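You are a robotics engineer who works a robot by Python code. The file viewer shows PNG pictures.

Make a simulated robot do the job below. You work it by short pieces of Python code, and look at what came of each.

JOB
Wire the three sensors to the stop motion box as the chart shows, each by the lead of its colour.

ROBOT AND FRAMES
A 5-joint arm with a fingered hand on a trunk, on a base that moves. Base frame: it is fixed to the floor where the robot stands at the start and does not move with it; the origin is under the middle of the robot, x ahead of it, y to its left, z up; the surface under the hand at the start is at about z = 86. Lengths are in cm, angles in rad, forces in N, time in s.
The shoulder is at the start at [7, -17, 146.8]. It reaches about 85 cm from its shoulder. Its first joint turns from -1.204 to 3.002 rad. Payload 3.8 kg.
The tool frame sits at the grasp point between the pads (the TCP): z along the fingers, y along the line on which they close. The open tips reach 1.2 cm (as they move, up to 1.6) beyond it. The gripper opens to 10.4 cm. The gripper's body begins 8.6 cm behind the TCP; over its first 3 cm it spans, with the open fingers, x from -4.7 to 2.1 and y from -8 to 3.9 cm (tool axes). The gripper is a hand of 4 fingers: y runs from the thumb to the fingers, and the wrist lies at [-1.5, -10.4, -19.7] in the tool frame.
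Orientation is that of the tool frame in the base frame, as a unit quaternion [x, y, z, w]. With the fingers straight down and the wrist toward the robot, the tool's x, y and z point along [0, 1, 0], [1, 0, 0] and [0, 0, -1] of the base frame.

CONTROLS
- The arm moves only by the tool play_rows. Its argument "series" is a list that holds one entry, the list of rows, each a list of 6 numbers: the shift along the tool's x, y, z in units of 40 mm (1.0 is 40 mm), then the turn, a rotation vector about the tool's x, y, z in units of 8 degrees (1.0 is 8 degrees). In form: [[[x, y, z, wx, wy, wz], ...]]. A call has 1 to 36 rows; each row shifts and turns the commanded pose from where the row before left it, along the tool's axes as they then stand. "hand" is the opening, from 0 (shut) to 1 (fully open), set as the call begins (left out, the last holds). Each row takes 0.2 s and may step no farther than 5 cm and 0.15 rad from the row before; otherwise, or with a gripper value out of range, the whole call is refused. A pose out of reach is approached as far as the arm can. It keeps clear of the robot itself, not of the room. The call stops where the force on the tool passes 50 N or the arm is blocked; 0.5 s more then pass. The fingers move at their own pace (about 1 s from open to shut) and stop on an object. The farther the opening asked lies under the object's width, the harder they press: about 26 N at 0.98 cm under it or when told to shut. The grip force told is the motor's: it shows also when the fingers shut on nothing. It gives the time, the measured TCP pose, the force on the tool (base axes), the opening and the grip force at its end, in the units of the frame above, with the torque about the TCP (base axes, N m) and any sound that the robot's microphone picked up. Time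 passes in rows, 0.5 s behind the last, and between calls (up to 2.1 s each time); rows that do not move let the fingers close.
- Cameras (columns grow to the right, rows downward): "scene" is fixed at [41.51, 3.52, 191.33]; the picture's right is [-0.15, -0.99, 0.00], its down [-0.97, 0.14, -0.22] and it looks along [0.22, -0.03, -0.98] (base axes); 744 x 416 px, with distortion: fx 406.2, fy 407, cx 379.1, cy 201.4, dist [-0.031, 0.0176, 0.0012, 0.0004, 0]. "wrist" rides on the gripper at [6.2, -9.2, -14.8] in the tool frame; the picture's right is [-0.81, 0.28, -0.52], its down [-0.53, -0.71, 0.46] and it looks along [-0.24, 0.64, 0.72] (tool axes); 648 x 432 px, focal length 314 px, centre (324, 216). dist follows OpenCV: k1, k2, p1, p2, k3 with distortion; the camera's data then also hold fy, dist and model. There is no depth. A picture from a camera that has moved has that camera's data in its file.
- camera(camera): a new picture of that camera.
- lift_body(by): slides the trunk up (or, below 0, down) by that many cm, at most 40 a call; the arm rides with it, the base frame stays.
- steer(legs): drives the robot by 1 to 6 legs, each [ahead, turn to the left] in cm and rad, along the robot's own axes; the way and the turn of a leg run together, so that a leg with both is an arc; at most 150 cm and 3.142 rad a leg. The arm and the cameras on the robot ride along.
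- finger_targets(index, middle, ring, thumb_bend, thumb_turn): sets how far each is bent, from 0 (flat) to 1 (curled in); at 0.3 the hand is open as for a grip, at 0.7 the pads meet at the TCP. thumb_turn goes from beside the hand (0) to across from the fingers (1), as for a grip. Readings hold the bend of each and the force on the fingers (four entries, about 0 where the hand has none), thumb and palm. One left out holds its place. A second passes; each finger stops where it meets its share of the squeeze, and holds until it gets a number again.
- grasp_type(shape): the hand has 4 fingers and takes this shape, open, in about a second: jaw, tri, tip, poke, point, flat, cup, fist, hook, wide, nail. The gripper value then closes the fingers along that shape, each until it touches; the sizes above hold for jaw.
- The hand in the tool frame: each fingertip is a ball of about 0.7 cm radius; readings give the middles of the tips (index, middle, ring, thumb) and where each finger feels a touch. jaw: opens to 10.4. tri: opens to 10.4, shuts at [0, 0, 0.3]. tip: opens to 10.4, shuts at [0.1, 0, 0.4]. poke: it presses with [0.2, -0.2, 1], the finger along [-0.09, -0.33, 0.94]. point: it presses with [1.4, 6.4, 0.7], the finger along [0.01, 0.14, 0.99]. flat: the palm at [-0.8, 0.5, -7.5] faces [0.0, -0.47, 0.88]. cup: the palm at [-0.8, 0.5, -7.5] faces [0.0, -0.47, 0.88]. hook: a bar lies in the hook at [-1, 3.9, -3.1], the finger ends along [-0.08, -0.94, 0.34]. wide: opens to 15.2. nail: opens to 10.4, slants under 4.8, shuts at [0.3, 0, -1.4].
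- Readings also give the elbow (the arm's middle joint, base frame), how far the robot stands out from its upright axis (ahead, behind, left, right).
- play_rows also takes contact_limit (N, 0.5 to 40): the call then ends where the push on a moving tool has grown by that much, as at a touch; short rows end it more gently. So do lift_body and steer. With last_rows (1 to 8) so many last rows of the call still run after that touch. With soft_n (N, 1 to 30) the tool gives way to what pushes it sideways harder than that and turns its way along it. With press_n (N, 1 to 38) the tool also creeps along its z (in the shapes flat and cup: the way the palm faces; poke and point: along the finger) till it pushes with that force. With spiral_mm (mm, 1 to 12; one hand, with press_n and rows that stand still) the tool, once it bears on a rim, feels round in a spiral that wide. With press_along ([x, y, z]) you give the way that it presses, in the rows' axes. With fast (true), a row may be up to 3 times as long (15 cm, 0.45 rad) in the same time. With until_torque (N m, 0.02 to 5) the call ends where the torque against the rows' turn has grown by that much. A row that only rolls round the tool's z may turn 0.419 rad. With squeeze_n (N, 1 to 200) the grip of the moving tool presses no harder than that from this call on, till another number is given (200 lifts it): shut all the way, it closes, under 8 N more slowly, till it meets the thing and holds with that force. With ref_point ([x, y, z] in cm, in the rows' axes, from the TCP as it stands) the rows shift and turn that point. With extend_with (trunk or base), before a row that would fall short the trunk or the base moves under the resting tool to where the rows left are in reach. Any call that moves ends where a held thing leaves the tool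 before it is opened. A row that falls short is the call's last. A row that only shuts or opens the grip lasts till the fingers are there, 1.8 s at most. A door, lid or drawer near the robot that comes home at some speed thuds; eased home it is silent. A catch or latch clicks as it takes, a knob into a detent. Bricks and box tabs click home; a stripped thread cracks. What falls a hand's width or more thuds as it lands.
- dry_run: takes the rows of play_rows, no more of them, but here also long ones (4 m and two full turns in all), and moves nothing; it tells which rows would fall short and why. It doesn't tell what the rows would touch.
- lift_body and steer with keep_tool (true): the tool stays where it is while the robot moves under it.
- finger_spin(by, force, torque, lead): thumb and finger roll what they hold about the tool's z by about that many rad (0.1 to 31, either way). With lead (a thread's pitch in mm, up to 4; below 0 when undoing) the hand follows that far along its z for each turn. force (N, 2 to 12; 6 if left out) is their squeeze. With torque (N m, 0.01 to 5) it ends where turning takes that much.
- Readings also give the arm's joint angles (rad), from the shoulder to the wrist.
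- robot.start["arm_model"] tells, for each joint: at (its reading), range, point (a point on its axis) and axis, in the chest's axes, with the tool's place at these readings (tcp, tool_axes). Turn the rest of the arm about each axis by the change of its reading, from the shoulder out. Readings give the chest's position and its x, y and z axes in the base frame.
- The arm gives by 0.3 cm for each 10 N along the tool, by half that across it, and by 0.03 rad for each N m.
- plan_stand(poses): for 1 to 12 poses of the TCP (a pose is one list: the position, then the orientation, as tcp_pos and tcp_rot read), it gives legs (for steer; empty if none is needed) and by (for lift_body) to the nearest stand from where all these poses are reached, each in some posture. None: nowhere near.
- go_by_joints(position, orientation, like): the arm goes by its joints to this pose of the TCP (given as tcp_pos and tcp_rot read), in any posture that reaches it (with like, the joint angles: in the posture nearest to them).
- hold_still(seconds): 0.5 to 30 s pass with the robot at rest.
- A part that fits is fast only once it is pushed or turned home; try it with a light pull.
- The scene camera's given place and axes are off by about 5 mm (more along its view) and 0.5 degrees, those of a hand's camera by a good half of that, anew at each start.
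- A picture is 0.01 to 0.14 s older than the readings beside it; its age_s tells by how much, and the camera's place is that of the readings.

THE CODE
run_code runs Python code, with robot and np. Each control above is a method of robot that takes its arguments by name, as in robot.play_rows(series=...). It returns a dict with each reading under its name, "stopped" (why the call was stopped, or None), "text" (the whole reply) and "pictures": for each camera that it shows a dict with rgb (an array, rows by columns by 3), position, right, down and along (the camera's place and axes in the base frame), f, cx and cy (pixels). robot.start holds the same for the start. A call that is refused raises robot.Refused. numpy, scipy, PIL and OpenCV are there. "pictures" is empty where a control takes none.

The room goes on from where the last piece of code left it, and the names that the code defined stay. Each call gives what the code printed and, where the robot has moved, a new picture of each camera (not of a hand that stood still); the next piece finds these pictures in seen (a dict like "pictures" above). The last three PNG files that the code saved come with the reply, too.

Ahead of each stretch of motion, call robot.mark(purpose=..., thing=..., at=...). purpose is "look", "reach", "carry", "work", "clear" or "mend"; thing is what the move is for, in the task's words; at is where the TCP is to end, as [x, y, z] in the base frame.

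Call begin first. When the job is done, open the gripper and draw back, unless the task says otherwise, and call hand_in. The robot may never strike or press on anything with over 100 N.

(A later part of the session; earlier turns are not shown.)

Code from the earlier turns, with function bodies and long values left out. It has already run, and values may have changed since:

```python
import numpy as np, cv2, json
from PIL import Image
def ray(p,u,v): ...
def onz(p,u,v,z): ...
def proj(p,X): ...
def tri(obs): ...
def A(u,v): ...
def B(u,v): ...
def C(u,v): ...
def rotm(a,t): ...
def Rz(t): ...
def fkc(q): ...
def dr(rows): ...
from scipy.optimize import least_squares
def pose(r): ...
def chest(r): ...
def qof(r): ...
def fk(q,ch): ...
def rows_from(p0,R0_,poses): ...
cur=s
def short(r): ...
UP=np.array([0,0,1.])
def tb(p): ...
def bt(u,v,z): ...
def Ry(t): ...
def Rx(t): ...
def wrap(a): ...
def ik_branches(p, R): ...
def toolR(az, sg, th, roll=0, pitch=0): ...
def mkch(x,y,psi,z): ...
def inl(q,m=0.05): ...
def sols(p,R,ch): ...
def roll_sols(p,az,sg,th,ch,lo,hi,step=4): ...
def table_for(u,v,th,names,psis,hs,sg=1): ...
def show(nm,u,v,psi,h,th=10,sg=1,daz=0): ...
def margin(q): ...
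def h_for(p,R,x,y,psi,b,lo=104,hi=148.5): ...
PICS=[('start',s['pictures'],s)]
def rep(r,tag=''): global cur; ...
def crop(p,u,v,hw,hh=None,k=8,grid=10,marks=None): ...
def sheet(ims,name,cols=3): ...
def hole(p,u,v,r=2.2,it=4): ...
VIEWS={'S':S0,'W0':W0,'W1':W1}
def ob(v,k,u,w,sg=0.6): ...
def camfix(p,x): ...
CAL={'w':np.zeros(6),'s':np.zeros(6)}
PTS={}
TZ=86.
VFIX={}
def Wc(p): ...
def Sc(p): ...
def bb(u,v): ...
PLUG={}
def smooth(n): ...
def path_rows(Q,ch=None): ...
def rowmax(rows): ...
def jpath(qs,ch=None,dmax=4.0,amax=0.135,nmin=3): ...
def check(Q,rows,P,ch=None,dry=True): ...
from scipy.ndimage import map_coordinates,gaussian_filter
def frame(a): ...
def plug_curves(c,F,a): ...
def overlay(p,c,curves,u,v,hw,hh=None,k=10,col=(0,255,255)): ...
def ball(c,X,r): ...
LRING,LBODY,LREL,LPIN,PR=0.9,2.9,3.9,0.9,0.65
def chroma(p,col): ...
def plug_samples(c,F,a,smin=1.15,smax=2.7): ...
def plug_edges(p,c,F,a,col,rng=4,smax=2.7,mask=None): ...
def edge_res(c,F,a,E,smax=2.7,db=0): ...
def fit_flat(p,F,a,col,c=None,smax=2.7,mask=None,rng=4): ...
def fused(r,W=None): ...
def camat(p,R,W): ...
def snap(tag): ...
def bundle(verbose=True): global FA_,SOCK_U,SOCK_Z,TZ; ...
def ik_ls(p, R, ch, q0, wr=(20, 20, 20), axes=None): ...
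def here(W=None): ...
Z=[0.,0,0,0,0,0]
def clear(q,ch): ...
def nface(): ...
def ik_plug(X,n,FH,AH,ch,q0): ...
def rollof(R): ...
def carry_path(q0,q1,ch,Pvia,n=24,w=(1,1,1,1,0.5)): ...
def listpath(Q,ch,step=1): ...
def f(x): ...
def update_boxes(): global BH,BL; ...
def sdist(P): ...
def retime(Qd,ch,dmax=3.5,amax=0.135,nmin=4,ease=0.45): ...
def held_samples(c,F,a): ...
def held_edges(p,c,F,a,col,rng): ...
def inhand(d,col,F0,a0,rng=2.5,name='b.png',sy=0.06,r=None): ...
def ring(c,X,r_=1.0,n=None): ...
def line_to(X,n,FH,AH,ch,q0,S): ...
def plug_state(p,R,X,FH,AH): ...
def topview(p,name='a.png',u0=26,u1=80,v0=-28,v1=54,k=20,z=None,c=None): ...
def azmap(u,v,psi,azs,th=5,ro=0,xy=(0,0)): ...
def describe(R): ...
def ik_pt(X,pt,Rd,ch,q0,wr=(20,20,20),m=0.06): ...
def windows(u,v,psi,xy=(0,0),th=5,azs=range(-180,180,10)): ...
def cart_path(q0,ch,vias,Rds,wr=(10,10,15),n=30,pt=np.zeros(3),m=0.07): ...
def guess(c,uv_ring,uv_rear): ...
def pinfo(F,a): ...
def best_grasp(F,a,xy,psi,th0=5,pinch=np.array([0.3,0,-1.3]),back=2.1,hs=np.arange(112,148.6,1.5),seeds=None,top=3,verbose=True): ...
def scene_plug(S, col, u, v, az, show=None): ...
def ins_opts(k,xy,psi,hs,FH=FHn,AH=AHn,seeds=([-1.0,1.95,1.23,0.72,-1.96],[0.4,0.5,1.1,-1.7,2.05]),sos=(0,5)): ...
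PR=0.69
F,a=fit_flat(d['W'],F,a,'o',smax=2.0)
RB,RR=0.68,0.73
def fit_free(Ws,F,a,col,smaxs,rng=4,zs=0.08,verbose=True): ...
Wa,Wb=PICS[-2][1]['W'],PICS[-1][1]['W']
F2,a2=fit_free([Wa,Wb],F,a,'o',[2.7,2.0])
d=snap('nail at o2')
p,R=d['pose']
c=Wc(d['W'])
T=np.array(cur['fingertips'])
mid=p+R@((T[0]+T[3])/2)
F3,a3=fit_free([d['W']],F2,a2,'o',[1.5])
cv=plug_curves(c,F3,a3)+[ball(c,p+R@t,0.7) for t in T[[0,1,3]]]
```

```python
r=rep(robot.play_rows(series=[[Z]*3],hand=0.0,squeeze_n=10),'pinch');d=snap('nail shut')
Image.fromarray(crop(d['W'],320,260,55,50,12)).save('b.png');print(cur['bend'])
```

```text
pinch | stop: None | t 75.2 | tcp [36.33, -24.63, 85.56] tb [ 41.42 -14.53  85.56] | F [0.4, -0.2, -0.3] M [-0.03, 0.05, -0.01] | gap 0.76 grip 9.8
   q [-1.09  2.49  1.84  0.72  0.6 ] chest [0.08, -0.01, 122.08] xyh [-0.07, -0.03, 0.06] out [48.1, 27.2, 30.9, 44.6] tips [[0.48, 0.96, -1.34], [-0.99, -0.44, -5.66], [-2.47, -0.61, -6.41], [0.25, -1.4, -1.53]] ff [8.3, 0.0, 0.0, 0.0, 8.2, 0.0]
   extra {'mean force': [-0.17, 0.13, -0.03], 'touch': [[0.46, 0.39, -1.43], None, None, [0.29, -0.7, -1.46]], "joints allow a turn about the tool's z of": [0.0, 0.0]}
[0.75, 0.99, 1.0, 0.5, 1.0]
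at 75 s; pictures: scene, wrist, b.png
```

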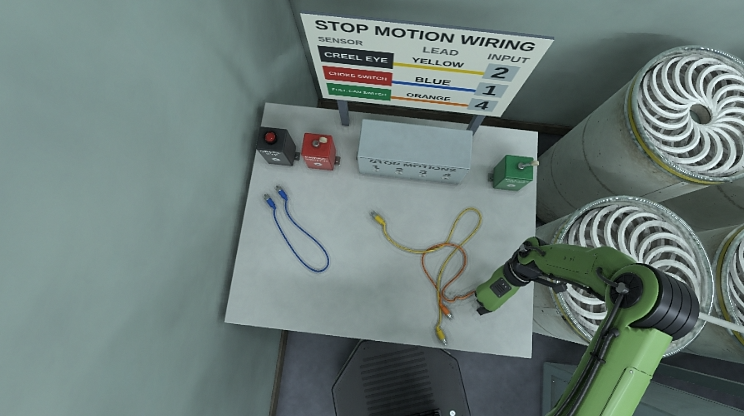

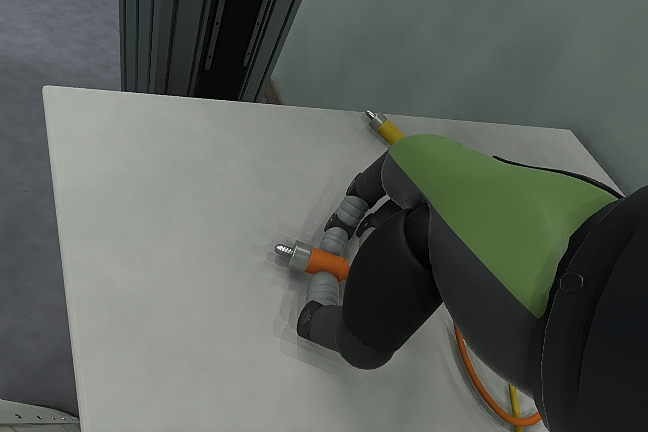

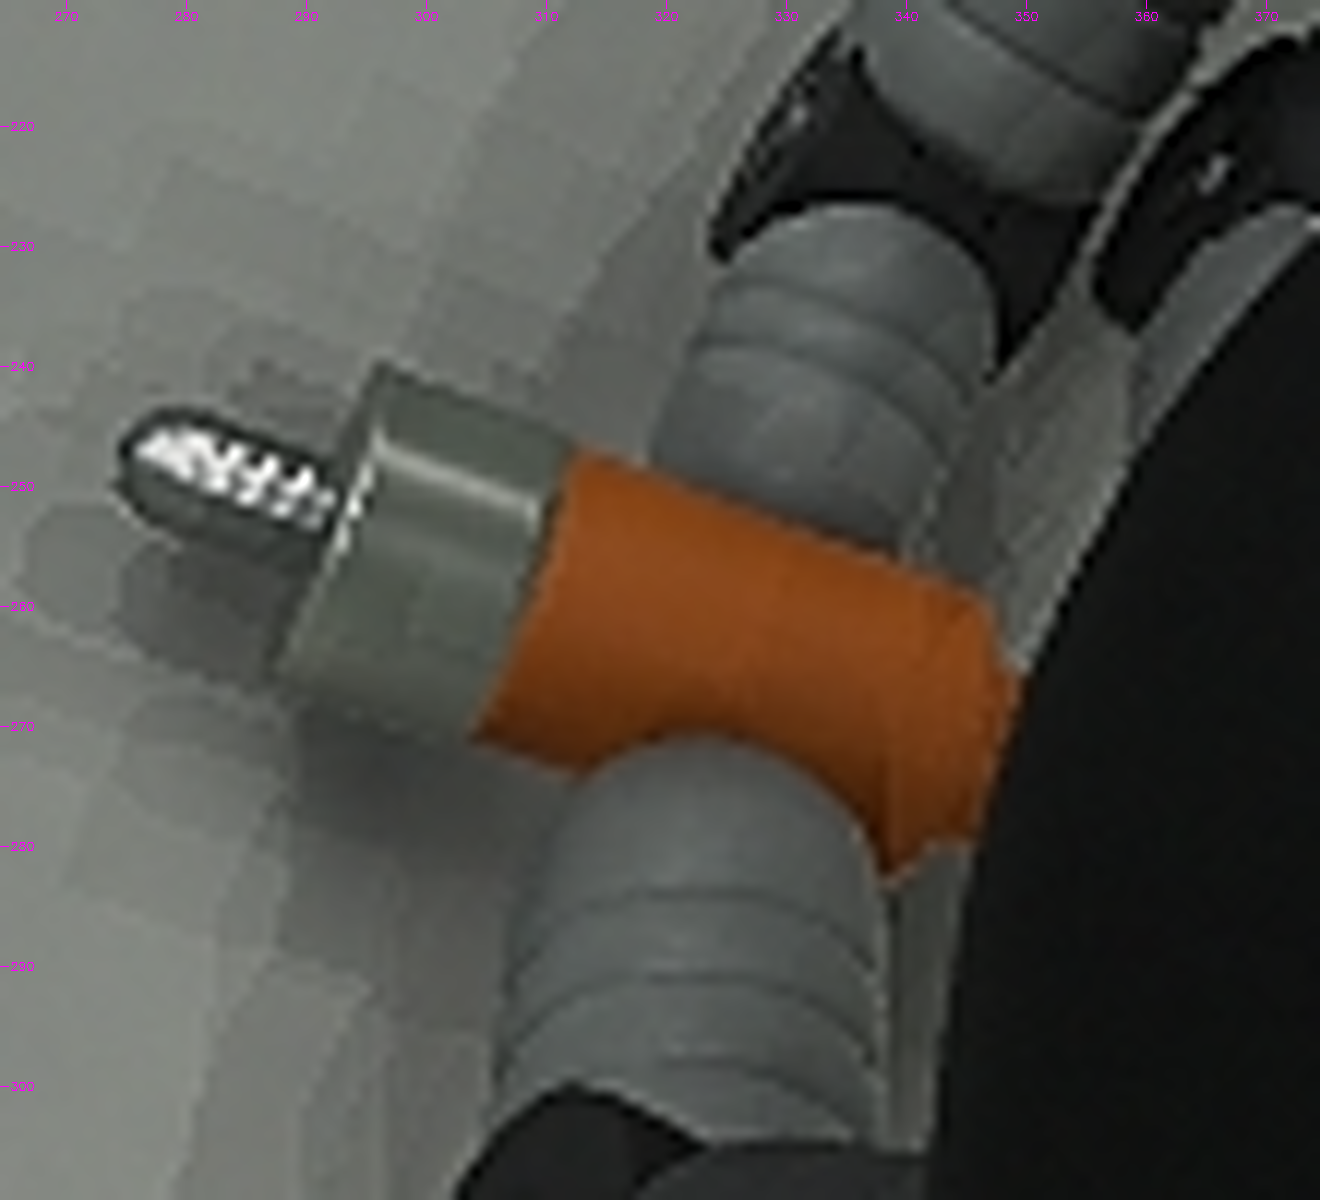

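```python
RPIN,LPIN=0.25,0.9
def held_samples(c,F,a):
    v=c['position']-F;e=v-a*(v@a);dd=np.linalg.norm(e);e/=dd;n_=np.cross(a,e);S=[];ca=PR/dd
    up=n_ if n_[1]>0 else -n_
    for s_ in(0.15,0.3,0.45,0.6,0.75):
        for sg in(1,-1): S.append((F-a*s_+RR*(sg*up+e*ca),a,sg*up,'L'))
    for s_ in(1.1,1.3,1.6,1.9,2.2,2.5,2.7): S.append((F-a*s_+RB*(up+e*ca),a,up,'C'))
    for s_ in(1.05,1.15): S.append((F-a*s_+RB*(-up+e*ca),a,-up,'C'))
    for s_ in(0.2,0.35,0.5,0.62):
        for sg in(1,-1): S.append((F+a*s_+RPIN*sg*up,a,sg*up,'L'))
    for t in np.radians([-40,0,40]):
        w=np.cos(t)*a+np.sin(t)*up;S.append((F+a*(LPIN-RPIN)+RPIN*w,-np.sin(t)*a+np.cos(t)*up,w,'L'))
    for t in np.radians(np.linspace(-65,65,9)):
        w=np.cos(t)*e+np.sin(t)*n_;S.append((F-a*LRING+RR*w,np.cross(a,w),a,'R'))
    return S
def held_edges(p,c,F,a,col,rng):
    im=p['rgb'].astype(float);E=[];S=held_samples(c,F,a);m=chroma(p,col)
    for i,(X,tg,out,kind) in enumerate(S):
        x0,x1,x2=proj(c,[X,X+0.01*tg,X+0.01*out]);t=(x1-x0)/np.linalg.norm(x1-x0);nn=np.array([-t[1],t[0]]);nn*=np.sign(nn@(x2-x0))
        ss=np.arange(-rng-.75,rng+.76,0.125);ch_=[m] if kind=='R' else [im[...,0],im[...,1],im[...,2]]
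        pr=np.array([np.mean([map_coordinates(g,[x0[1]+ss*nn[1]+k*t[1],x0[0]+ss*nn[0]+k*t[0]],order=1) for k in(-1,0,1)],0) for g in ch_])
        g=np.linalg.norm(pr[:,12:]-pr[:,:-12],axis=0);j=int(g.argmax())
        if g[j]<14 or j in(0,len(g)-1): continue
        w=np.clip(g-0.8*g[j],0,None)*(abs(np.arange(len(g))-j)<8);E.append((i,x0+nn*(w@ss[6:-6]/w.sum()),nn,kind))
    return E
def inhand(d,col,F0=None,a0=None,name='b.png',r=None,rng=2.5,pts=None):
    r=r or cur;W=d['wrist'];c=camfix(camat(np.zeros(3),np.eye(3),W),CAL['w']);T=np.array(r['fingertips'])[[0,3]]
    tc=r.get('touch');mid=T.mean(0);ln=T[0]-T[1]
    if tc and tc[0] and tc[3]: mid=0.5*mid+0.25*(np.array(tc[0])+np.array(tc[3]))
    else: print('  NO TWO-SIDED TOUCH',tc)
    ln/=np.linalg.norm(ln)
    mk=lambda x:(x[:3],np.array([1,x[3],x[4]])/np.linalg.norm([1,x[3],x[4]]))
    if F0 is None:
        # start from the coloured barrel's outline
        m=chroma(W,col);M=np.zeros(m.shape,np.uint8);M[232:292,285:345]=m[232:292,285:345]>25
        n_,lab,st,cen=cv2.connectedComponentsWithStats(M);V,U=np.nonzero(lab==1+st[1:,4].argmax())
        best=None
        for back in np.arange(1.3,2.9,0.1):
            for pit in np.arange(-0.2,0.55,0.04):
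                for dz in(-0.15,0,0.15):
                    a=np.array([1,-0.07,pit]);a/=np.linalg.norm(a);F=mid+a*back+[0,0,dz];S=plug_samples(c,F,a,1.0,2.8)
                    X=np.array([s_[0] for s_ in S]);O=np.array([s_[2] for s_ in S]);k=[i for i in range(len(S)) if i>=18 or O[i,1]>0 or i<2]
                    Pi,Po=proj(c,X[k]-0.08*O[k]),proj(c,X[k]+0.08*O[k]);sc_=(map_coordinates(m,Pi.T[::-1],order=1)-map_coordinates(m,Po.T[::-1],order=1)).sum()
                    if best is None or sc_>best[0]: best=(sc_,F,a)
        F0,a0=best[1:]
    x=np.r_[F0,a0[1]/a0[0],a0[2]/a0[0],0]
    for rg in(rng,1.6,1.3):
        E=held_edges(W,c,*mk(x),col,rg)
        def f(x):
            F,a=mk(x);S=held_samples(c,F,a);P=proj(c,[S[e[0]][0] for e in E]);o=mid-F;o=o-a*(o@a)
            return np.r_[[((P[k]-e[1])@e[2]+(x[5] if e[3]!='R' else 0))/0.35 for k,e in enumerate(E)],x[5]/0.2,o[1]/0.04,o[2]/0.1,(a@ln)/0.04]
        so=least_squares(f,x,loss='soft_l1',f_scale=1.5);x=so.x
    F,a=mk(x);o=mid-F;print('  in hand F',F,'tip',F+a*LPIN,'yaw %.1f pitch %.1f'%(np.degrees(np.arctan(x[3])),np.degrees(np.arctan(x[4]))),'n',len(E),'cost %.1f db %.2f'%(so.cost,x[5]),'pinch back %.2f'%-(o@a),'off',o-a*(o@a))
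    if name:
        cv=plug_curves(c,F,a);sheet([crop(W,312,262,45,36,10,marks=[e[1] for e in E]),overlay(W,c,cv,312,262,45,36,10)],name)
    return F,a
FH,AH=inhand(d,'o')
HANDP=np.array([(0.4,1.0,-1.4,.75),(0.25,-1.4,-1.5,.8),(0.6,2.8,-1.6,.9),(0.95,4.1,-3.7,.95),(-0.95,2.9,-2.6,.95),(-2.9,2.9,-2.6,1.0),(1.1,2.9,-7,1.1),(-3.6,2.9,-7,1.1),(0.2,-3.4,-1.7,.95),(0.3,-4.7,-4.3,1.4),(0.5,-4.5,-8.5,1.9),(-2.7,-5,-10,2.0),(0.1,0,-10.5,2),(-2.7,0,-10.5,2),(3,-8.5,-14.5,1.5),(6.2,-9.2,-14.8,2.3),(-1.5,-4.5,-12,3.5)])
ins_opts('green',(0,0),17,[121,123,125,134,140],FH,AH);ins_opts('green',(0,0),3.5,[118,121,130,136,140],FH,AH)
```

```text
in hand F [ 2.44 -0.42 -1.16] tip [ 3.31 -0.53 -0.96] yaw -6.9 pitch 13.1 n 35 cost 17.9 db -0.12 pinch back 2.09 off [-0.04 -0.01  0.19]
      green psi 17 h 121 [-0.97  1.97  1.26  0.75 -1.8 ] roll [71, 87] margin 0.18
      green psi 17 h 123 [-1.03  2.02  1.27  0.68 -1.79] roll [66, 81] margin 0.12
      green psi 17 h 125 [-1.1   2.07  1.28  0.62 -1.77] roll [62, 75] margin 0.05
      green psi 17 h 134 [ 0.4   0.56  1.25 -1.76  2.07] roll [10, 7] margin 0.13
      green psi 17 h 140 [ 0.4   0.52  1.06 -1.56  2.1 ] roll [12, 10] margin 0.32
      green psi 3.5 h 118 [-1.05  2.49  1.31  0.66 -1.6 ] roll [55, 64] margin 0.08
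      green psi 3.5 h 121 [-1.12  2.52  1.29  0.6  -1.59] roll [52, 59] margin 0.03
      green psi 3.5 h 130 [ 0.62  0.35  1.22 -1.79  1.9 ] roll [23, 21] margin 0.09
      green psi 3.5 h 136 [ 0.6   0.33  1.05 -1.6   1.92] roll [24, 22] margin 0.28
      green psi 3.5 h 140 [ 0.61  0.31  0.89 -1.45  1.93] roll [24, 23] margin 0.41
at 75 s; pictures: b.png
```

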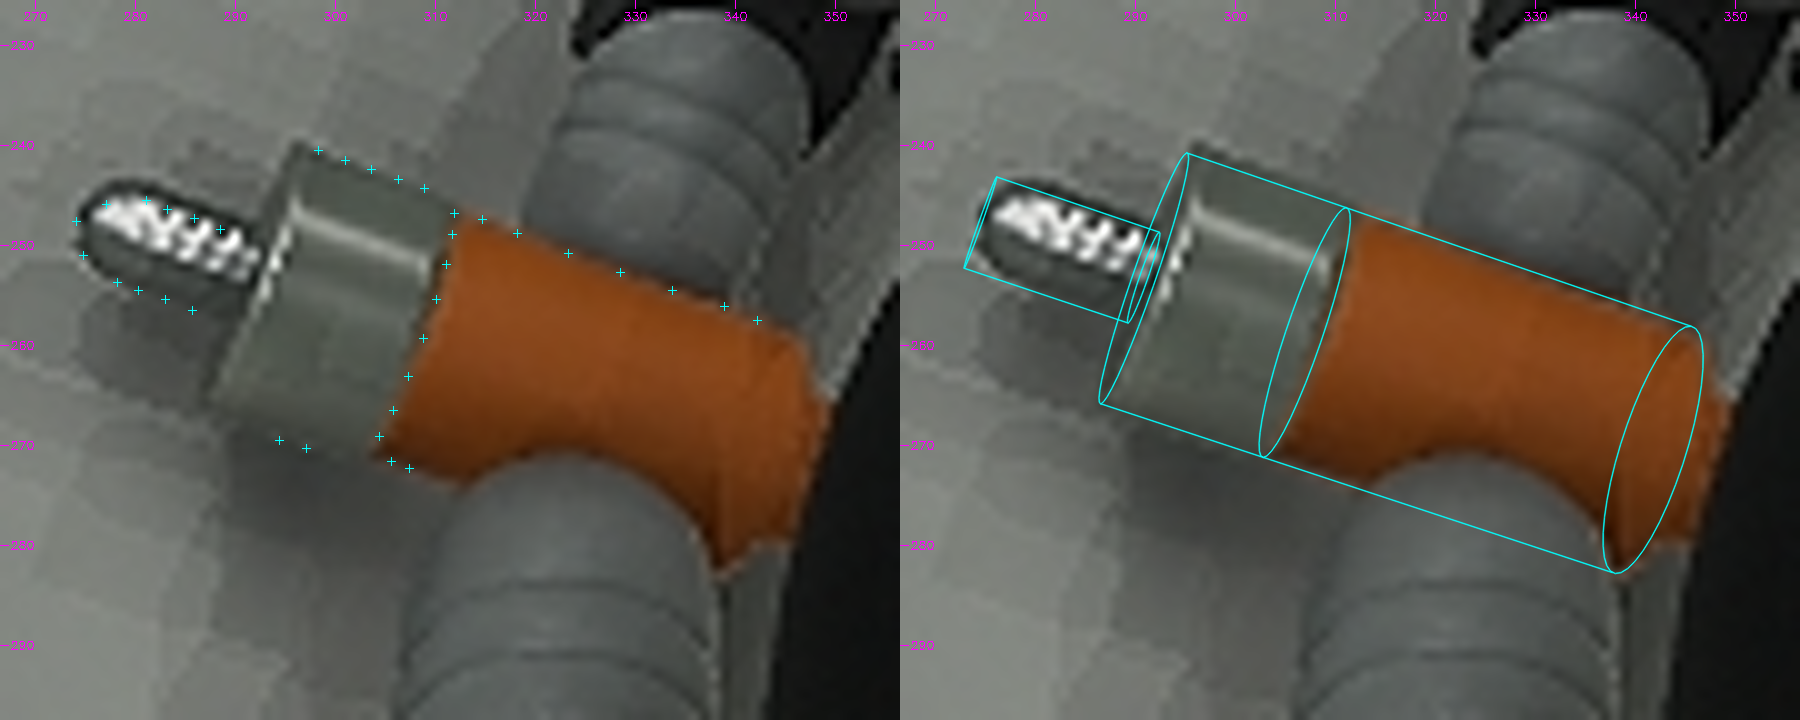

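```python
p,R,q,ch=here(d['wrist']);n=nface();X=PTS['green'];ch2=(ch[0]+[0,0,-3.0],ch[1])
q1,e=ik_plug(X-n*5+UP*0.3,n,FH,AH,ch2,np.array([-1.0,2.3,1.4,0.6,-1.7]));print(q1,e,clear(q1,ch2),rollof(fk(q1,ch2)[1]))
p1=fk(q1,ch)[0]
Qc=carry_path(q,q1,ch,[(0.14,p+UP*3.2),(0.36,p*.8+p1*.2+UP*5.2),(0.72,p*.3+p1*.7+UP*3.2)],n=28);listpath(Qc,ch,2)
Q,rows,P=retime(Qc,ch,dmax=2.0,amax=0.12);check(Q,rows,P,ch,dry=False)
```

```text
[-0.95  2.33  1.53  0.55 -1.7 ] 0.000948859027092297 (1.36, 9) 62.87230688525956
[-1.09  2.49  1.84  0.72  0.6 ] tb [ 41.39 -14.55  85.64] az -127 el -9 clear (0.16, 6)
[-1.05  2.44  1.83  0.79  0.6 ] tb [ 41.41 -14.48  87.32] az -129 el -10 clear (1.73, 14)
[-1.02  2.4   1.82  0.87  0.56] tb [ 41.42 -14.42  88.79] az -129 el -13 clear (2.98, 14)
[-0.99  2.36  1.8   0.93  0.49] tb [ 42.19 -14.43  90.13] az -127 el -17 clear (4.16, 14)
[-0.95  2.33  1.76  0.98  0.36] tb [ 43.85 -14.5   91.33] az -123 el -25 clear (5.32, 14)
[-0.92  2.29  1.74  1.01  0.19] tb [ 45.7  -14.6   92.18] az -117 el -33 clear (6.21, 14)
[-0.9   2.25  1.71  1.01 -0.04] tb [ 47.57 -14.71  92.73] az -105 el -43 clear (6.82, 8)
[-0.88  2.21  1.68  1.   -0.32] tb [ 49.75 -14.85  93.24] az -84 el -51 clear (6.6, 8)
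[-0.88  2.18  1.66  0.95 -0.64] tb [ 52.06 -15.02  93.67] az -55 el -51 clear (6.12, 8)
[-0.87  2.17  1.64  0.88 -0.94] tb [ 54.32 -15.2   93.98] az -33 el -42 clear (5.6, 9)
[-0.88  2.18  1.62  0.8  -1.17] tb [ 56.34 -15.37  94.12] az -22 el -30 clear (4.97, 9)
[-0.89  2.21  1.6   0.73 -1.36] tb [ 58.12 -15.52  94.11] az -14 el -20 clear (4.64, 9)
[-0.91  2.24  1.58  0.66 -1.51] tb [ 59.79 -15.66  93.99] az -8 el -11 clear (4.51, 9)
[-0.93  2.28  1.56  0.6  -1.62] tb [ 61.35 -15.79  93.74] az -4 el -5 clear (4.46, 9)
[-0.95  2.33  1.53  0.55 -1.7 ] tb [ 62.81 -15.91  93.36] az 0 el 0 clear (4.36, 9)
rows 24 max [1.94 0.12] min clear (0.16, 6) min margin 0.06 tcp z min 85.6
at 75 s; pictures: none, as the robot has not moved
```

```python
robot.mark(purpose='carry',thing='orange lead plug to the full can switch',at=[float(x) for x in fk(q1,ch2)[0]])
r=rep(robot.play_rows(series=[rows]),'carry')
if r['stopped'] is None and r['finger_gap']>0.5: r=rep(robot.lift_body(by=-3.0),'down')
d=snap('pre green 2');FH,AH=inhand(d,'o');plug_state(*d['pose'],X,FH,AH)
def sock_view(d,X,name='a.png',hw=22):
    c=Wc(d['W']);u,v=proj(c,X)[0];print('  socket predicted at %.1f %.1f'%(u,v))
    sheet([crop(d['W'],u,v,hw,hw,18),overlay(d['W'],c,[ring(c,X),ring(c,X,0.33)],u,v,hw,hw,18)],name)
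sock_view(d,X)
```

```text
carry | stop: None | t 80.4 | tcp [56.62, -31.56, 93.13] tb [ 62.8  -16.05  93.13] | F [0.2, -0.3, -0.9] M [-0.03, 0.0, -0.01] | gap 0.73 grip 10.4
   q [-0.96  2.33  1.52  0.56 -1.7 ] chest [0.1, -0.02, 122.03] xyh [-0.07, -0.03, 0.06] out [56.4, 27.2, 30.9, 50.9] tips [[0.28, 1.03, -1.29], [-0.86, -0.21, -5.91], [-2.53, -0.49, -6.6], [0.52, -1.34, -1.48]] ff [8.9, 0.0, 0.0, 0.1, 8.8, 0.0]
   extra {'touch': [[0.34, 0.56, -1.45], None, None, [0.46, -0.79, -1.54]], "joints allow a turn about the tool's z of": [0.0, 0.0]}
down | stop: None | t 81.5 | tcp [56.48, -31.61, 90.19] tb [ 62.68 -16.13  90.19] | F [-0.7, 1.0, 0.3] M [-0.01, -0.04, 0.03] | gap 0.73 grip 10.0
   q [-0.96  2.33  1.52  0.55 -1.7 ] chest [0.01, -0.02, 119.18] xyh [-0.07, -0.03, 0.06] out [56.3, 27.2, 30.9, 50.8] tips [[0.28, 1.03, -1.29], [-0.86, -0.21, -5.91], [-2.53, -0.49, -6.6], [0.2, -1.34, -1.51]] ff [9.1, 0.0, 0.1, 0.0, 8.9, 0.0]
   extra {'touch': [[0.42, 0.55, -1.48], None, None, [0.3, -0.78, -1.52]]}
  in hand F [ 2.45 -0.2  -1.13] tip [ 3.33 -0.23 -0.98] yaw -2.1 pitch 9.4 n 37 cost 2.4 db 0.11 pinch back 2.17 off [-0.01 -0.02  0.03]
  pin tip: depth -4.21 left -0.28 up -0.05 | yaw -5.3 pitch -2.6 roll 62
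  socket predicted at 195.7 221.1
at 81 s; pictures: scene, wrist, b.png, a.png
```

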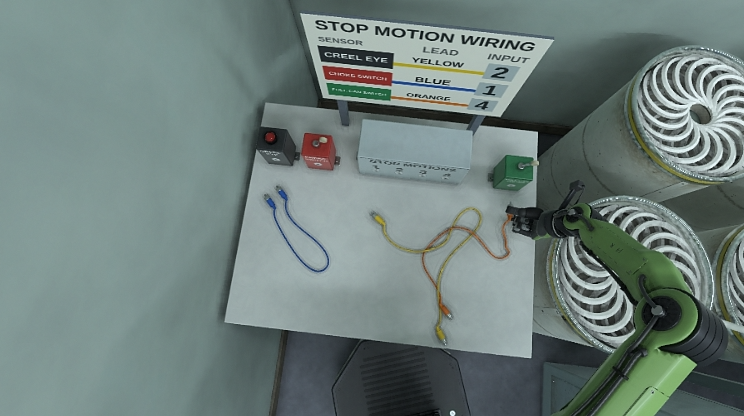

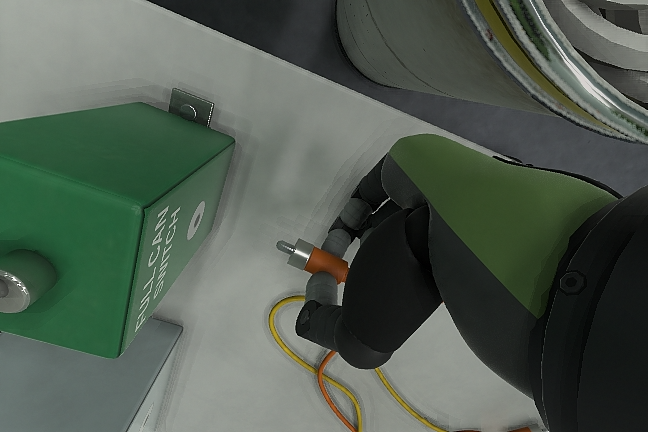

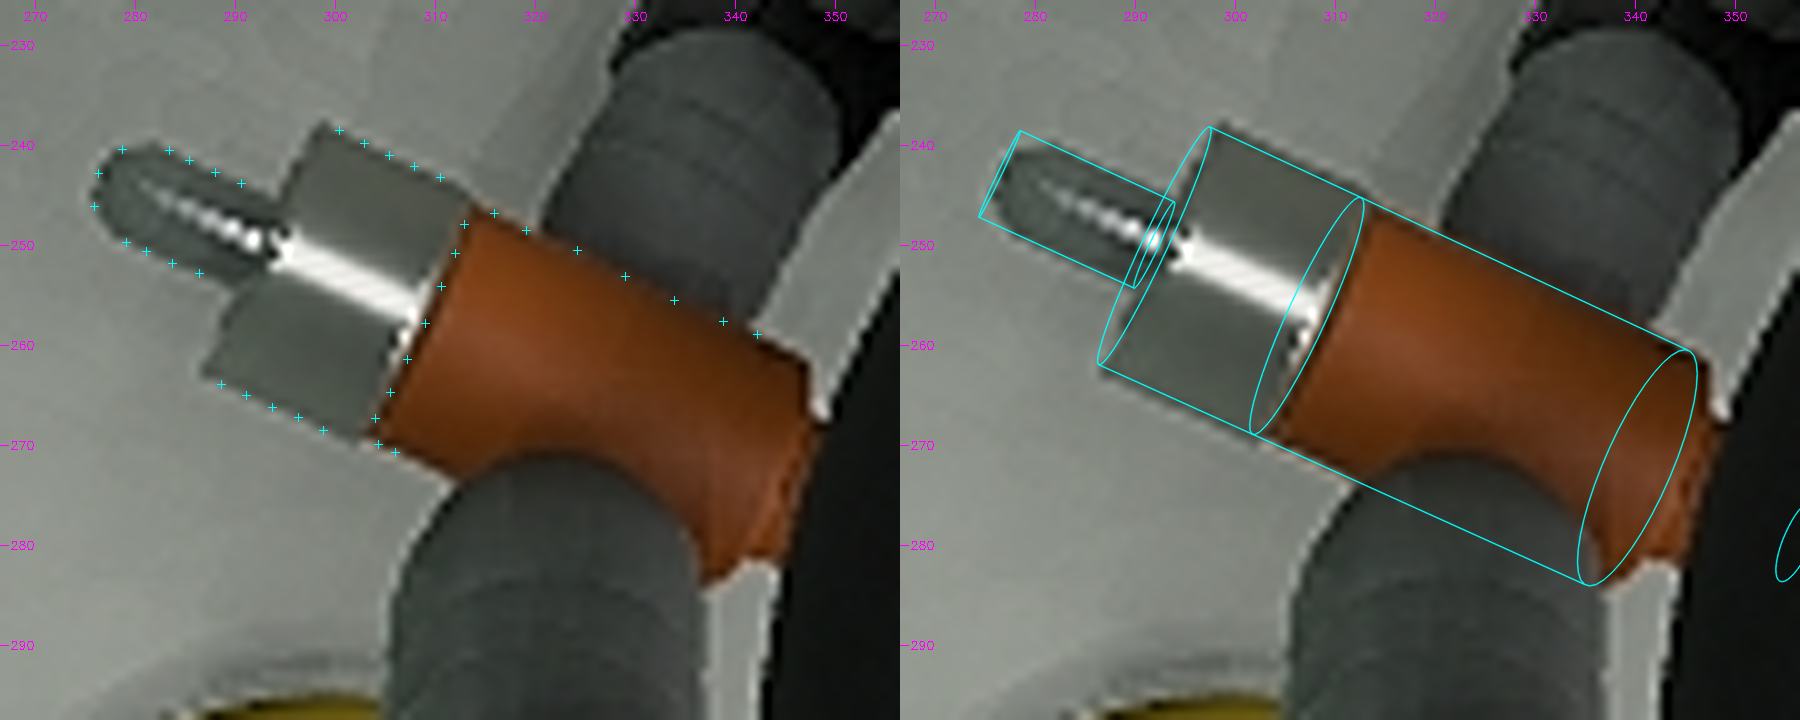

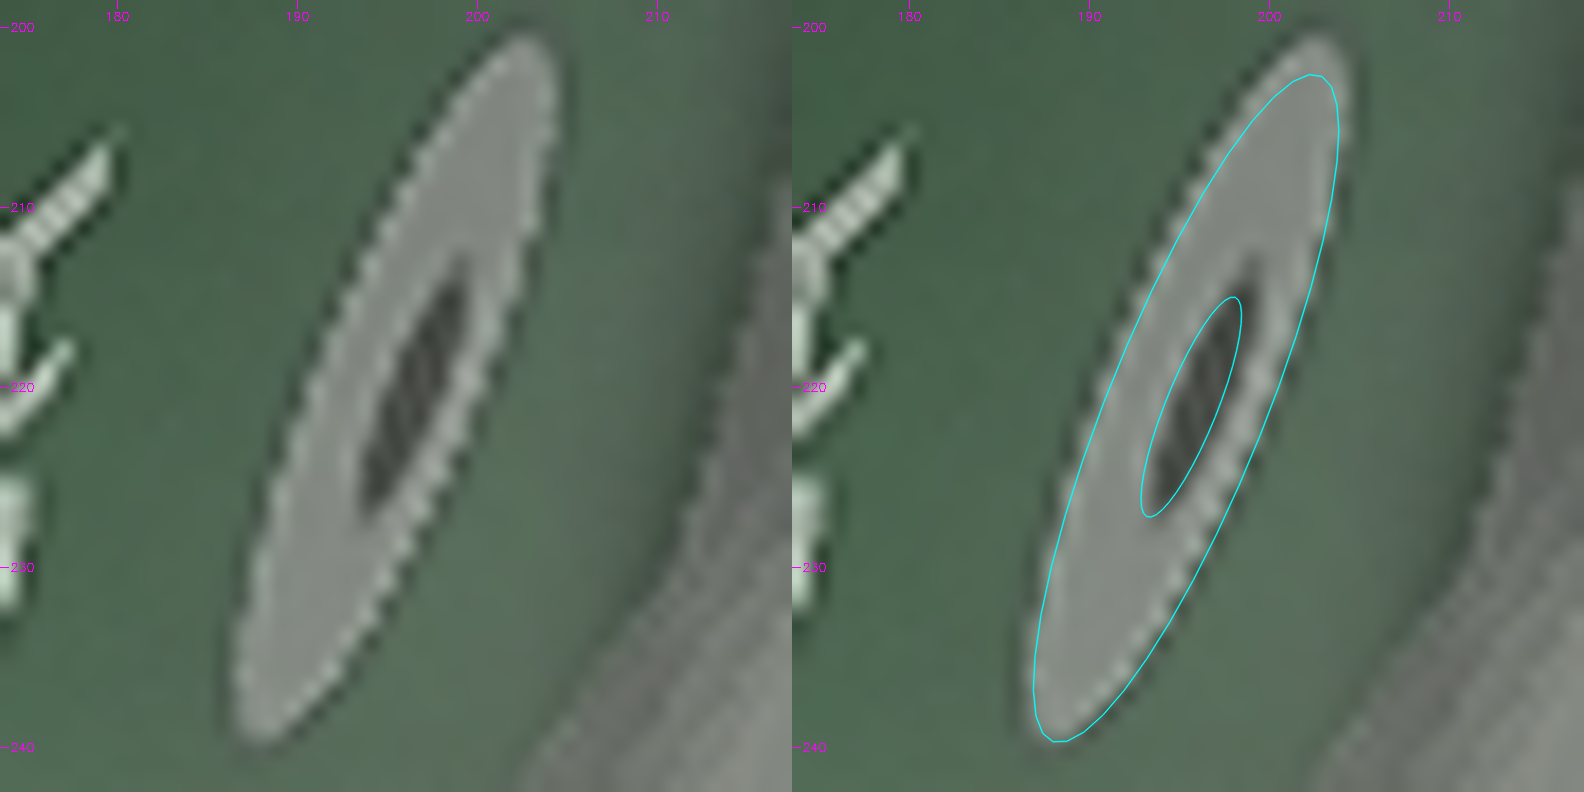

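```python
_hs=held_samples
def held_samples(c,F,a):
    S=_hs(c,F,a);v=c['position']-F;e=v-a*(v@a);e/=np.linalg.norm(e);n_=np.cross(a,e);sg=-1 if v@a>0 else 1
    for t in np.radians([-62,-50,-38,38,50,62]):
        w=sg*np.cos(t)*e+np.sin(t)*n_;S.append((F+RR*w,np.cross(a,w),a,'F'))
    return S
def inhand(d,col,F0=None,a0=None,name='b.png',r=None,rng=2.5,sl=0.05):
    r=r or cur;W=d['wrist'];c=camfix(camat(np.zeros(3),np.eye(3),W),CAL['w']);T=np.array(r['fingertips'])[[0,3]]
    tc=r.get('touch');mid=T.mean(0);ln=T[0]-T[1]
    if tc and tc[0] and tc[3]: mid=0.5*mid+0.25*(np.array(tc[0])+np.array(tc[3]))
    else: print('  NO TWO-SIDED TOUCH',tc)
    ln/=np.linalg.norm(ln)
    mk=lambda x:(x[:3],np.array([1,x[3],x[4]])/np.linalg.norm([1,x[3],x[4]]))
    if F0 is None:
        m=chroma(W,col);best=None
        for back in np.arange(1.3,2.9,0.1):
            for pit in np.arange(-0.3,0.55,0.04):
                for dz in(-0.3,-0.15,0,0.15,0.3):
                    a=np.array([1,-0.03,pit]);a/=np.linalg.norm(a);F=mid+a*back+[0,0,dz];S=plug_samples(c,F,a,1.0,2.8)
                    X=np.array([s_[0] for s_ in S]);O=np.array([s_[2] for s_ in S]);k=[i for i in range(len(S)) if i>=18 or O[i,1]>0 or i<2]
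                    Pi,Po=proj(c,X[k]-0.08*O[k]),proj(c,X[k]+0.08*O[k]);sc_=(map_coordinates(m,Pi.T[::-1],order=1)-map_coordinates(m,Po.T[::-1],order=1)).sum()
                    if best is None or sc_>best[0]: best=(sc_,F,a)
        F0,a0=best[1:]
    x=np.r_[F0,a0[1]/a0[0],a0[2]/a0[0],0]
    for rg in(rng,1.8,1.4):
        E=held_edges(W,c,*mk(x),col,rg)
        def f(x):
            F,a=mk(x);S=held_samples(c,F,a);P=proj(c,[S[e[0]][0] for e in E]);o=mid-F;o=o-a*(o@a)
            return np.r_[[((P[k]-e[1])@e[2]+(x[5] if e[3]!='R' else 0))/0.27 for k,e in enumerate(E)],x[5]/0.2,o[1]/0.04,o[2]/0.1,(a@ln)/sl]
        so=least_squares(f,x,loss='soft_l1',f_scale=1.5);x=so.x
    F,a=mk(x);o=mid-F;print('  in hand F',F,'tip',F+a*LPIN,'yaw %.1f pitch %.1f'%(np.degrees(np.arctan(x[3])),np.degrees(np.arctan(x[4]))),'n',len(E),'cost %.1f db %.2f'%(so.cost,x[5]),'pinch back %.2f'%-(o@a),'off',o-a*(o@a))
    if name:
        cv=plug_curves(c,F,a);sheet([crop(W,312,262,45,36,10,marks=[e[1] for e in E]),overlay(W,c,cv,312,262,45,36,10)],name)
    return F,a
inhand(d,'o',FH,AH,sl=0.5,name=None);FH,AH=inhand(d,'o',FH,AH)
p,R=d['pose'];cs_=Sc(d['scene']);u,v=proj(cs_,p+R@FH)[0]
sheet([crop(d['scene'],u,v,16,16,24),overlay(d['scene'],cs_,plug_curves(cs_,p+R@FH,R@AH),u,v,16,16,24)],'a.png')
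VIEWS['G2']=d['W'];ob('G2','green',196.5,220.5,0.4);bundle();print(tb(PTS['green']),VFIX['G2'])
```

```text
in hand F [ 2.39 -0.15 -1.06] tip [ 3.27 -0.15 -0.87] yaw -0.2 pitch 12.3 n 44 cost 10.3 db 0.15 pinch back 2.13 off [-0.01  0.01  0.07]
  in hand F [ 2.39 -0.15 -1.06] tip [ 3.27 -0.15 -0.87] yaw -0.2 pitch 12.3 n 44 cost 10.7 db 0.14 pinch back 2.13 off [-0.01  0.    0.07]
wrist [ 0.17 -0.02 -0.02] [-0.1  -0.11 -0.36] sd [0.04 0.05 0.07] [0.11 0.11 0.12]
scene [0.08 0.05 0.3 ] [ 0.01  0.41 -0.22]
table z 86.20 sock z 90.94 u 69.92 ang -14.58 sd [0.11 0.1  0.08] cost 24.5 299
big [('tool', 2, [0.2, 1.5]), ('tool', 6, [-1.5, -1.2]), ('tool', 8, [1.3, 0.5]), ('W0', 'greenBL', [0.6, 1.7]), ('W1', 'greenBL', [-0.9, -1.2])]
[ 69.95 -17.31  90.97] [-0.02  0.01 -0.01 -0.   -0.   -0.  ]
at 81 s; pictures: b.png, a.png
```

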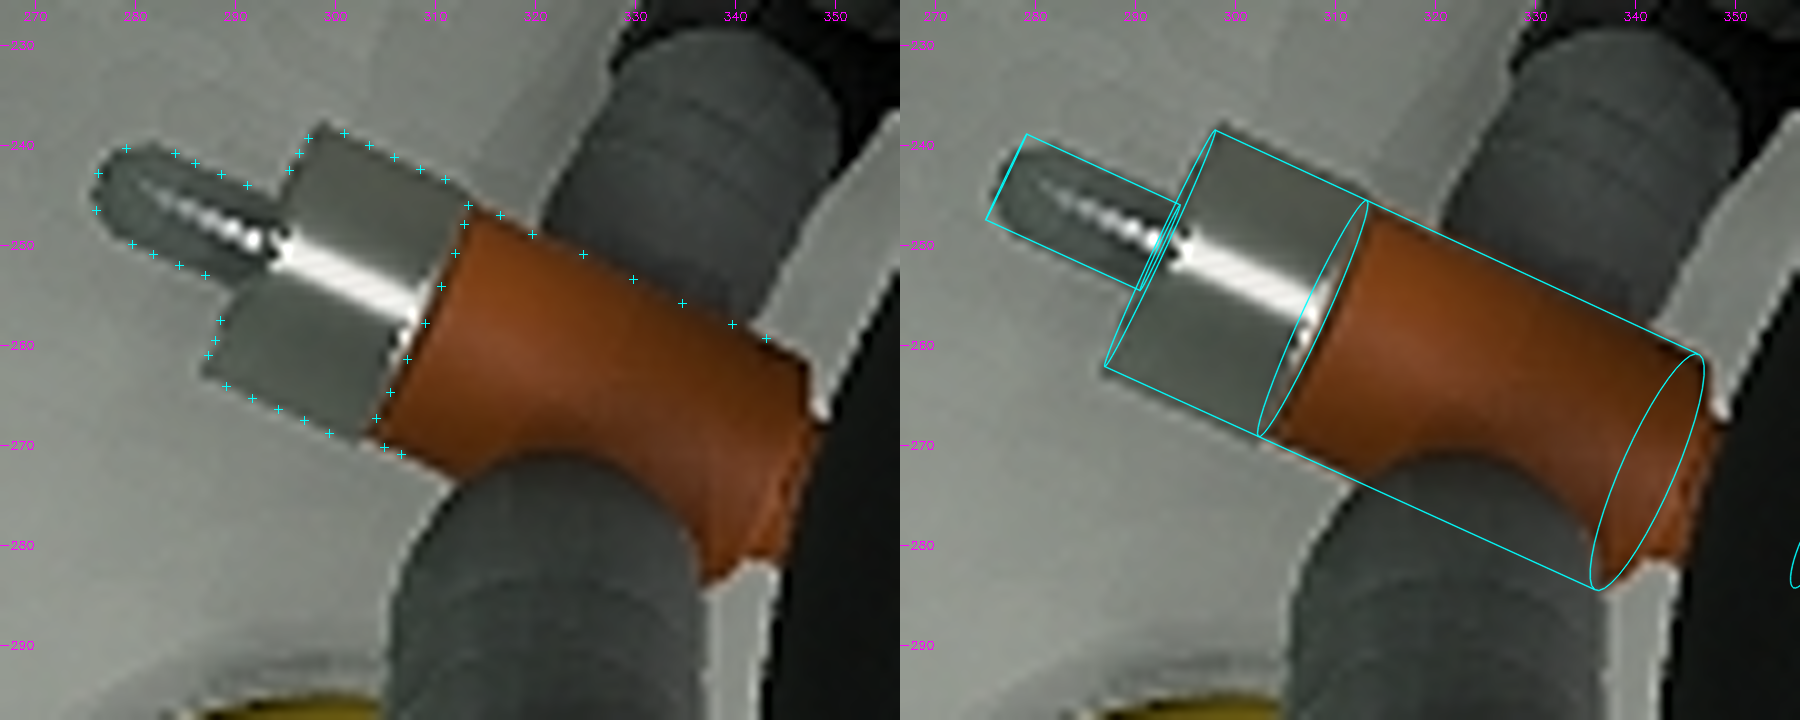

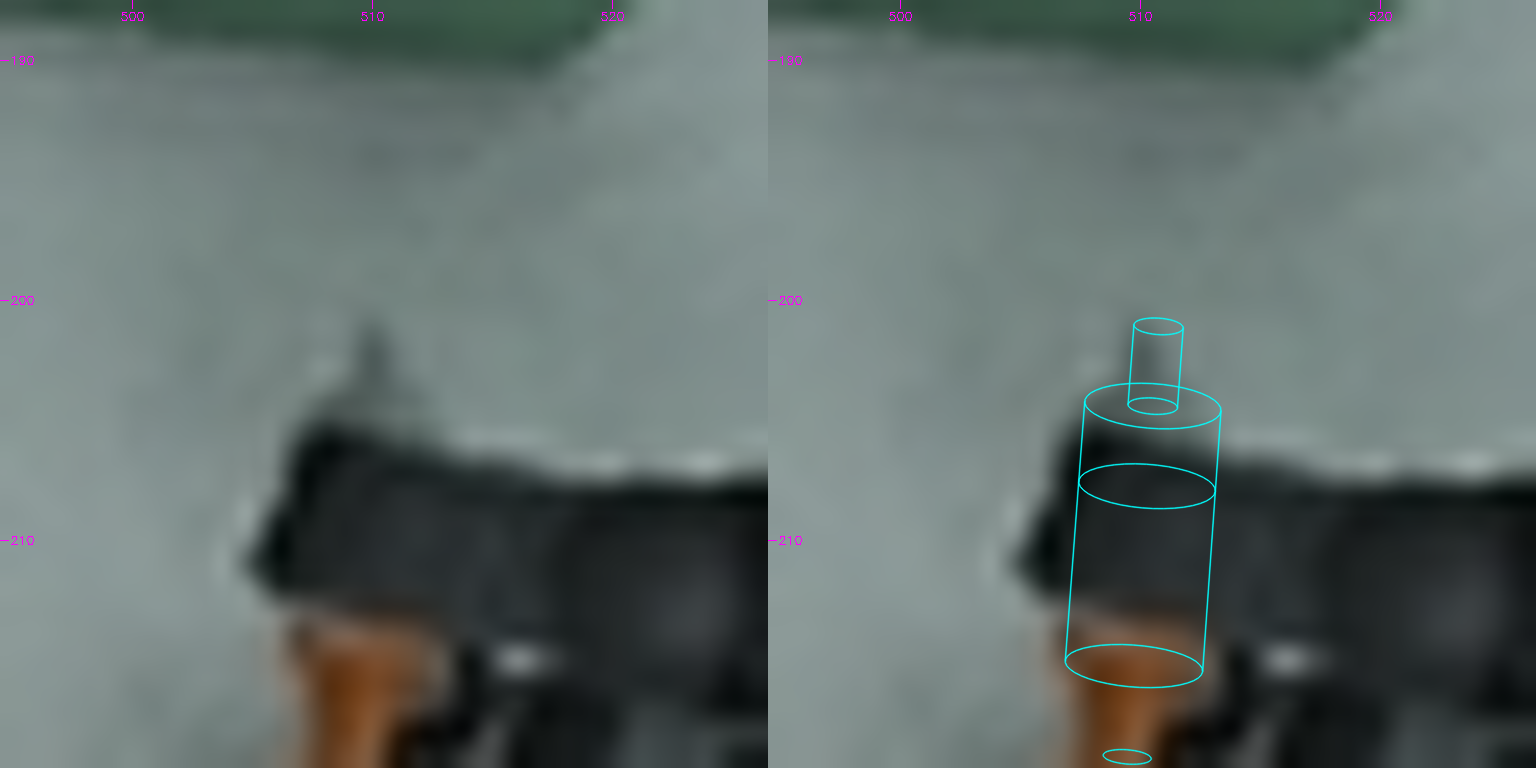

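```python
def axis_path(X,FH,AH,q,ch,sos,blend=3):
    n=nface();p,R=fk(q,ch);o0=p+R@FH-X;s0=-(o0@n);o0=o0-n*(o0@n);a0=R@AH;Q=[q]
    for i,s_ in enumerate(sos):
        w=max(0,1-(i+1)/blend);w=w*w*(3-2*w);aa=n+(a0-n)*w;aa/=np.linalg.norm(aa)
        qq,e=ik_plug(X-n*s_+o0*w,aa,FH,AH,ch,Q[-1]);assert e<0.02,e;Q.append(qq)
    return np.array(Q)
X=PTS['green'];p,R,q,ch=here(d['wrist']);plug_state(p,R,X,FH,AH)
Q=axis_path(X,FH,AH,q,ch,[4.6,3.7,2.7,1.9,1.45]);rows,P=path_rows(Q,ch);check(Q,rows,P,ch,dry=False);print(Q[-1],ik_plug(X+n*0.2,n,FH,AH,ch,Q[-1]))
robot.mark(purpose='carry',thing='orange lead plug to the full can switch',at=[float(x) for x in P[-1][0]])
r=rep(robot.play_rows(series=[rows]),'align');d=snap('green 1.45')
FH,AH=inhand(d,'o',FH,AH);plug_state(*d['pose'],X,FH,AH);print('commanded',P[-1][0],'fused',d['pose'][0])
def both_view(d,X,name='a.png'):
    p,R=d['pose'];c=Wc(d['W']);cs_=Sc(d['scene']);u,v=proj(cs_,X)[0];n=nface()
    sheet([overlay(d['W'],c,[ring(c,X),ring(c,X,0.33),proj(c,[X,X-n*2])],290,250,50,40,9),crop(d['scene'],u,v+6,18,18,20,marks=proj(cs_,[X,p+R@(FH+AH*LPIN)]))],name)
both_view(d,X)
```

```text
pin tip: depth -4.25 left -0.20 up -0.16 | yaw -3.5 pitch -5.6 roll 62
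rows 5 max [1.   0.07] min clear (1.3, 9) min margin 0.13 tcp z min 90.0
[-1.02  2.43  1.42  0.51 -1.74] (array([-1.06,  2.48,  1.35,  0.55, -1.71]), np.float64(0.0009481103074926445))
align | stop: None | t 82.8 | tcp [60.02, -32.62, 89.84] tb [ 66.36 -16.21  89.84] | F [0.2, -0.9, -1.0] M [0.05, 0.02, 0.02] | gap 0.73 grip 9.8
   q [-1.02  2.43  1.43  0.52 -1.74] chest [-0.08, 0.03, 118.93] xyh [-0.07, -0.03, 0.06] out [59.4, 27.2, 30.9, 49.7] tips [[0.28, 1.03, -1.29], [-0.86, -0.21, -5.91], [-2.53, -0.49, -6.6], [0.2, -1.34, -1.51]] ff [9.0, 0.0, 0.0, 0.0, 8.8, 0.0]
   extra {'touch': [[0.41, 0.46, -1.42], None, None, [0.28, -0.82, -1.49]], "joints allow a turn about the tool's z of": [0.0, -0.175]}
  in hand F [ 2.4  -0.16 -1.08] tip [ 3.28 -0.16 -0.88] yaw -0.2 pitch 12.5 n 44 cost 10.6 db 0.10 pinch back 2.13 off [-0.02 -0.01  0.11]
  pin tip: depth -0.65 left -0.05 up -0.12 | yaw -0.0 pitch -0.1 roll 56
commanded [ 60.06 -32.55  89.97] fused [ 59.96 -32.56  89.84]
at 83 s; pictures: scene, wrist, b.png, a.png
```

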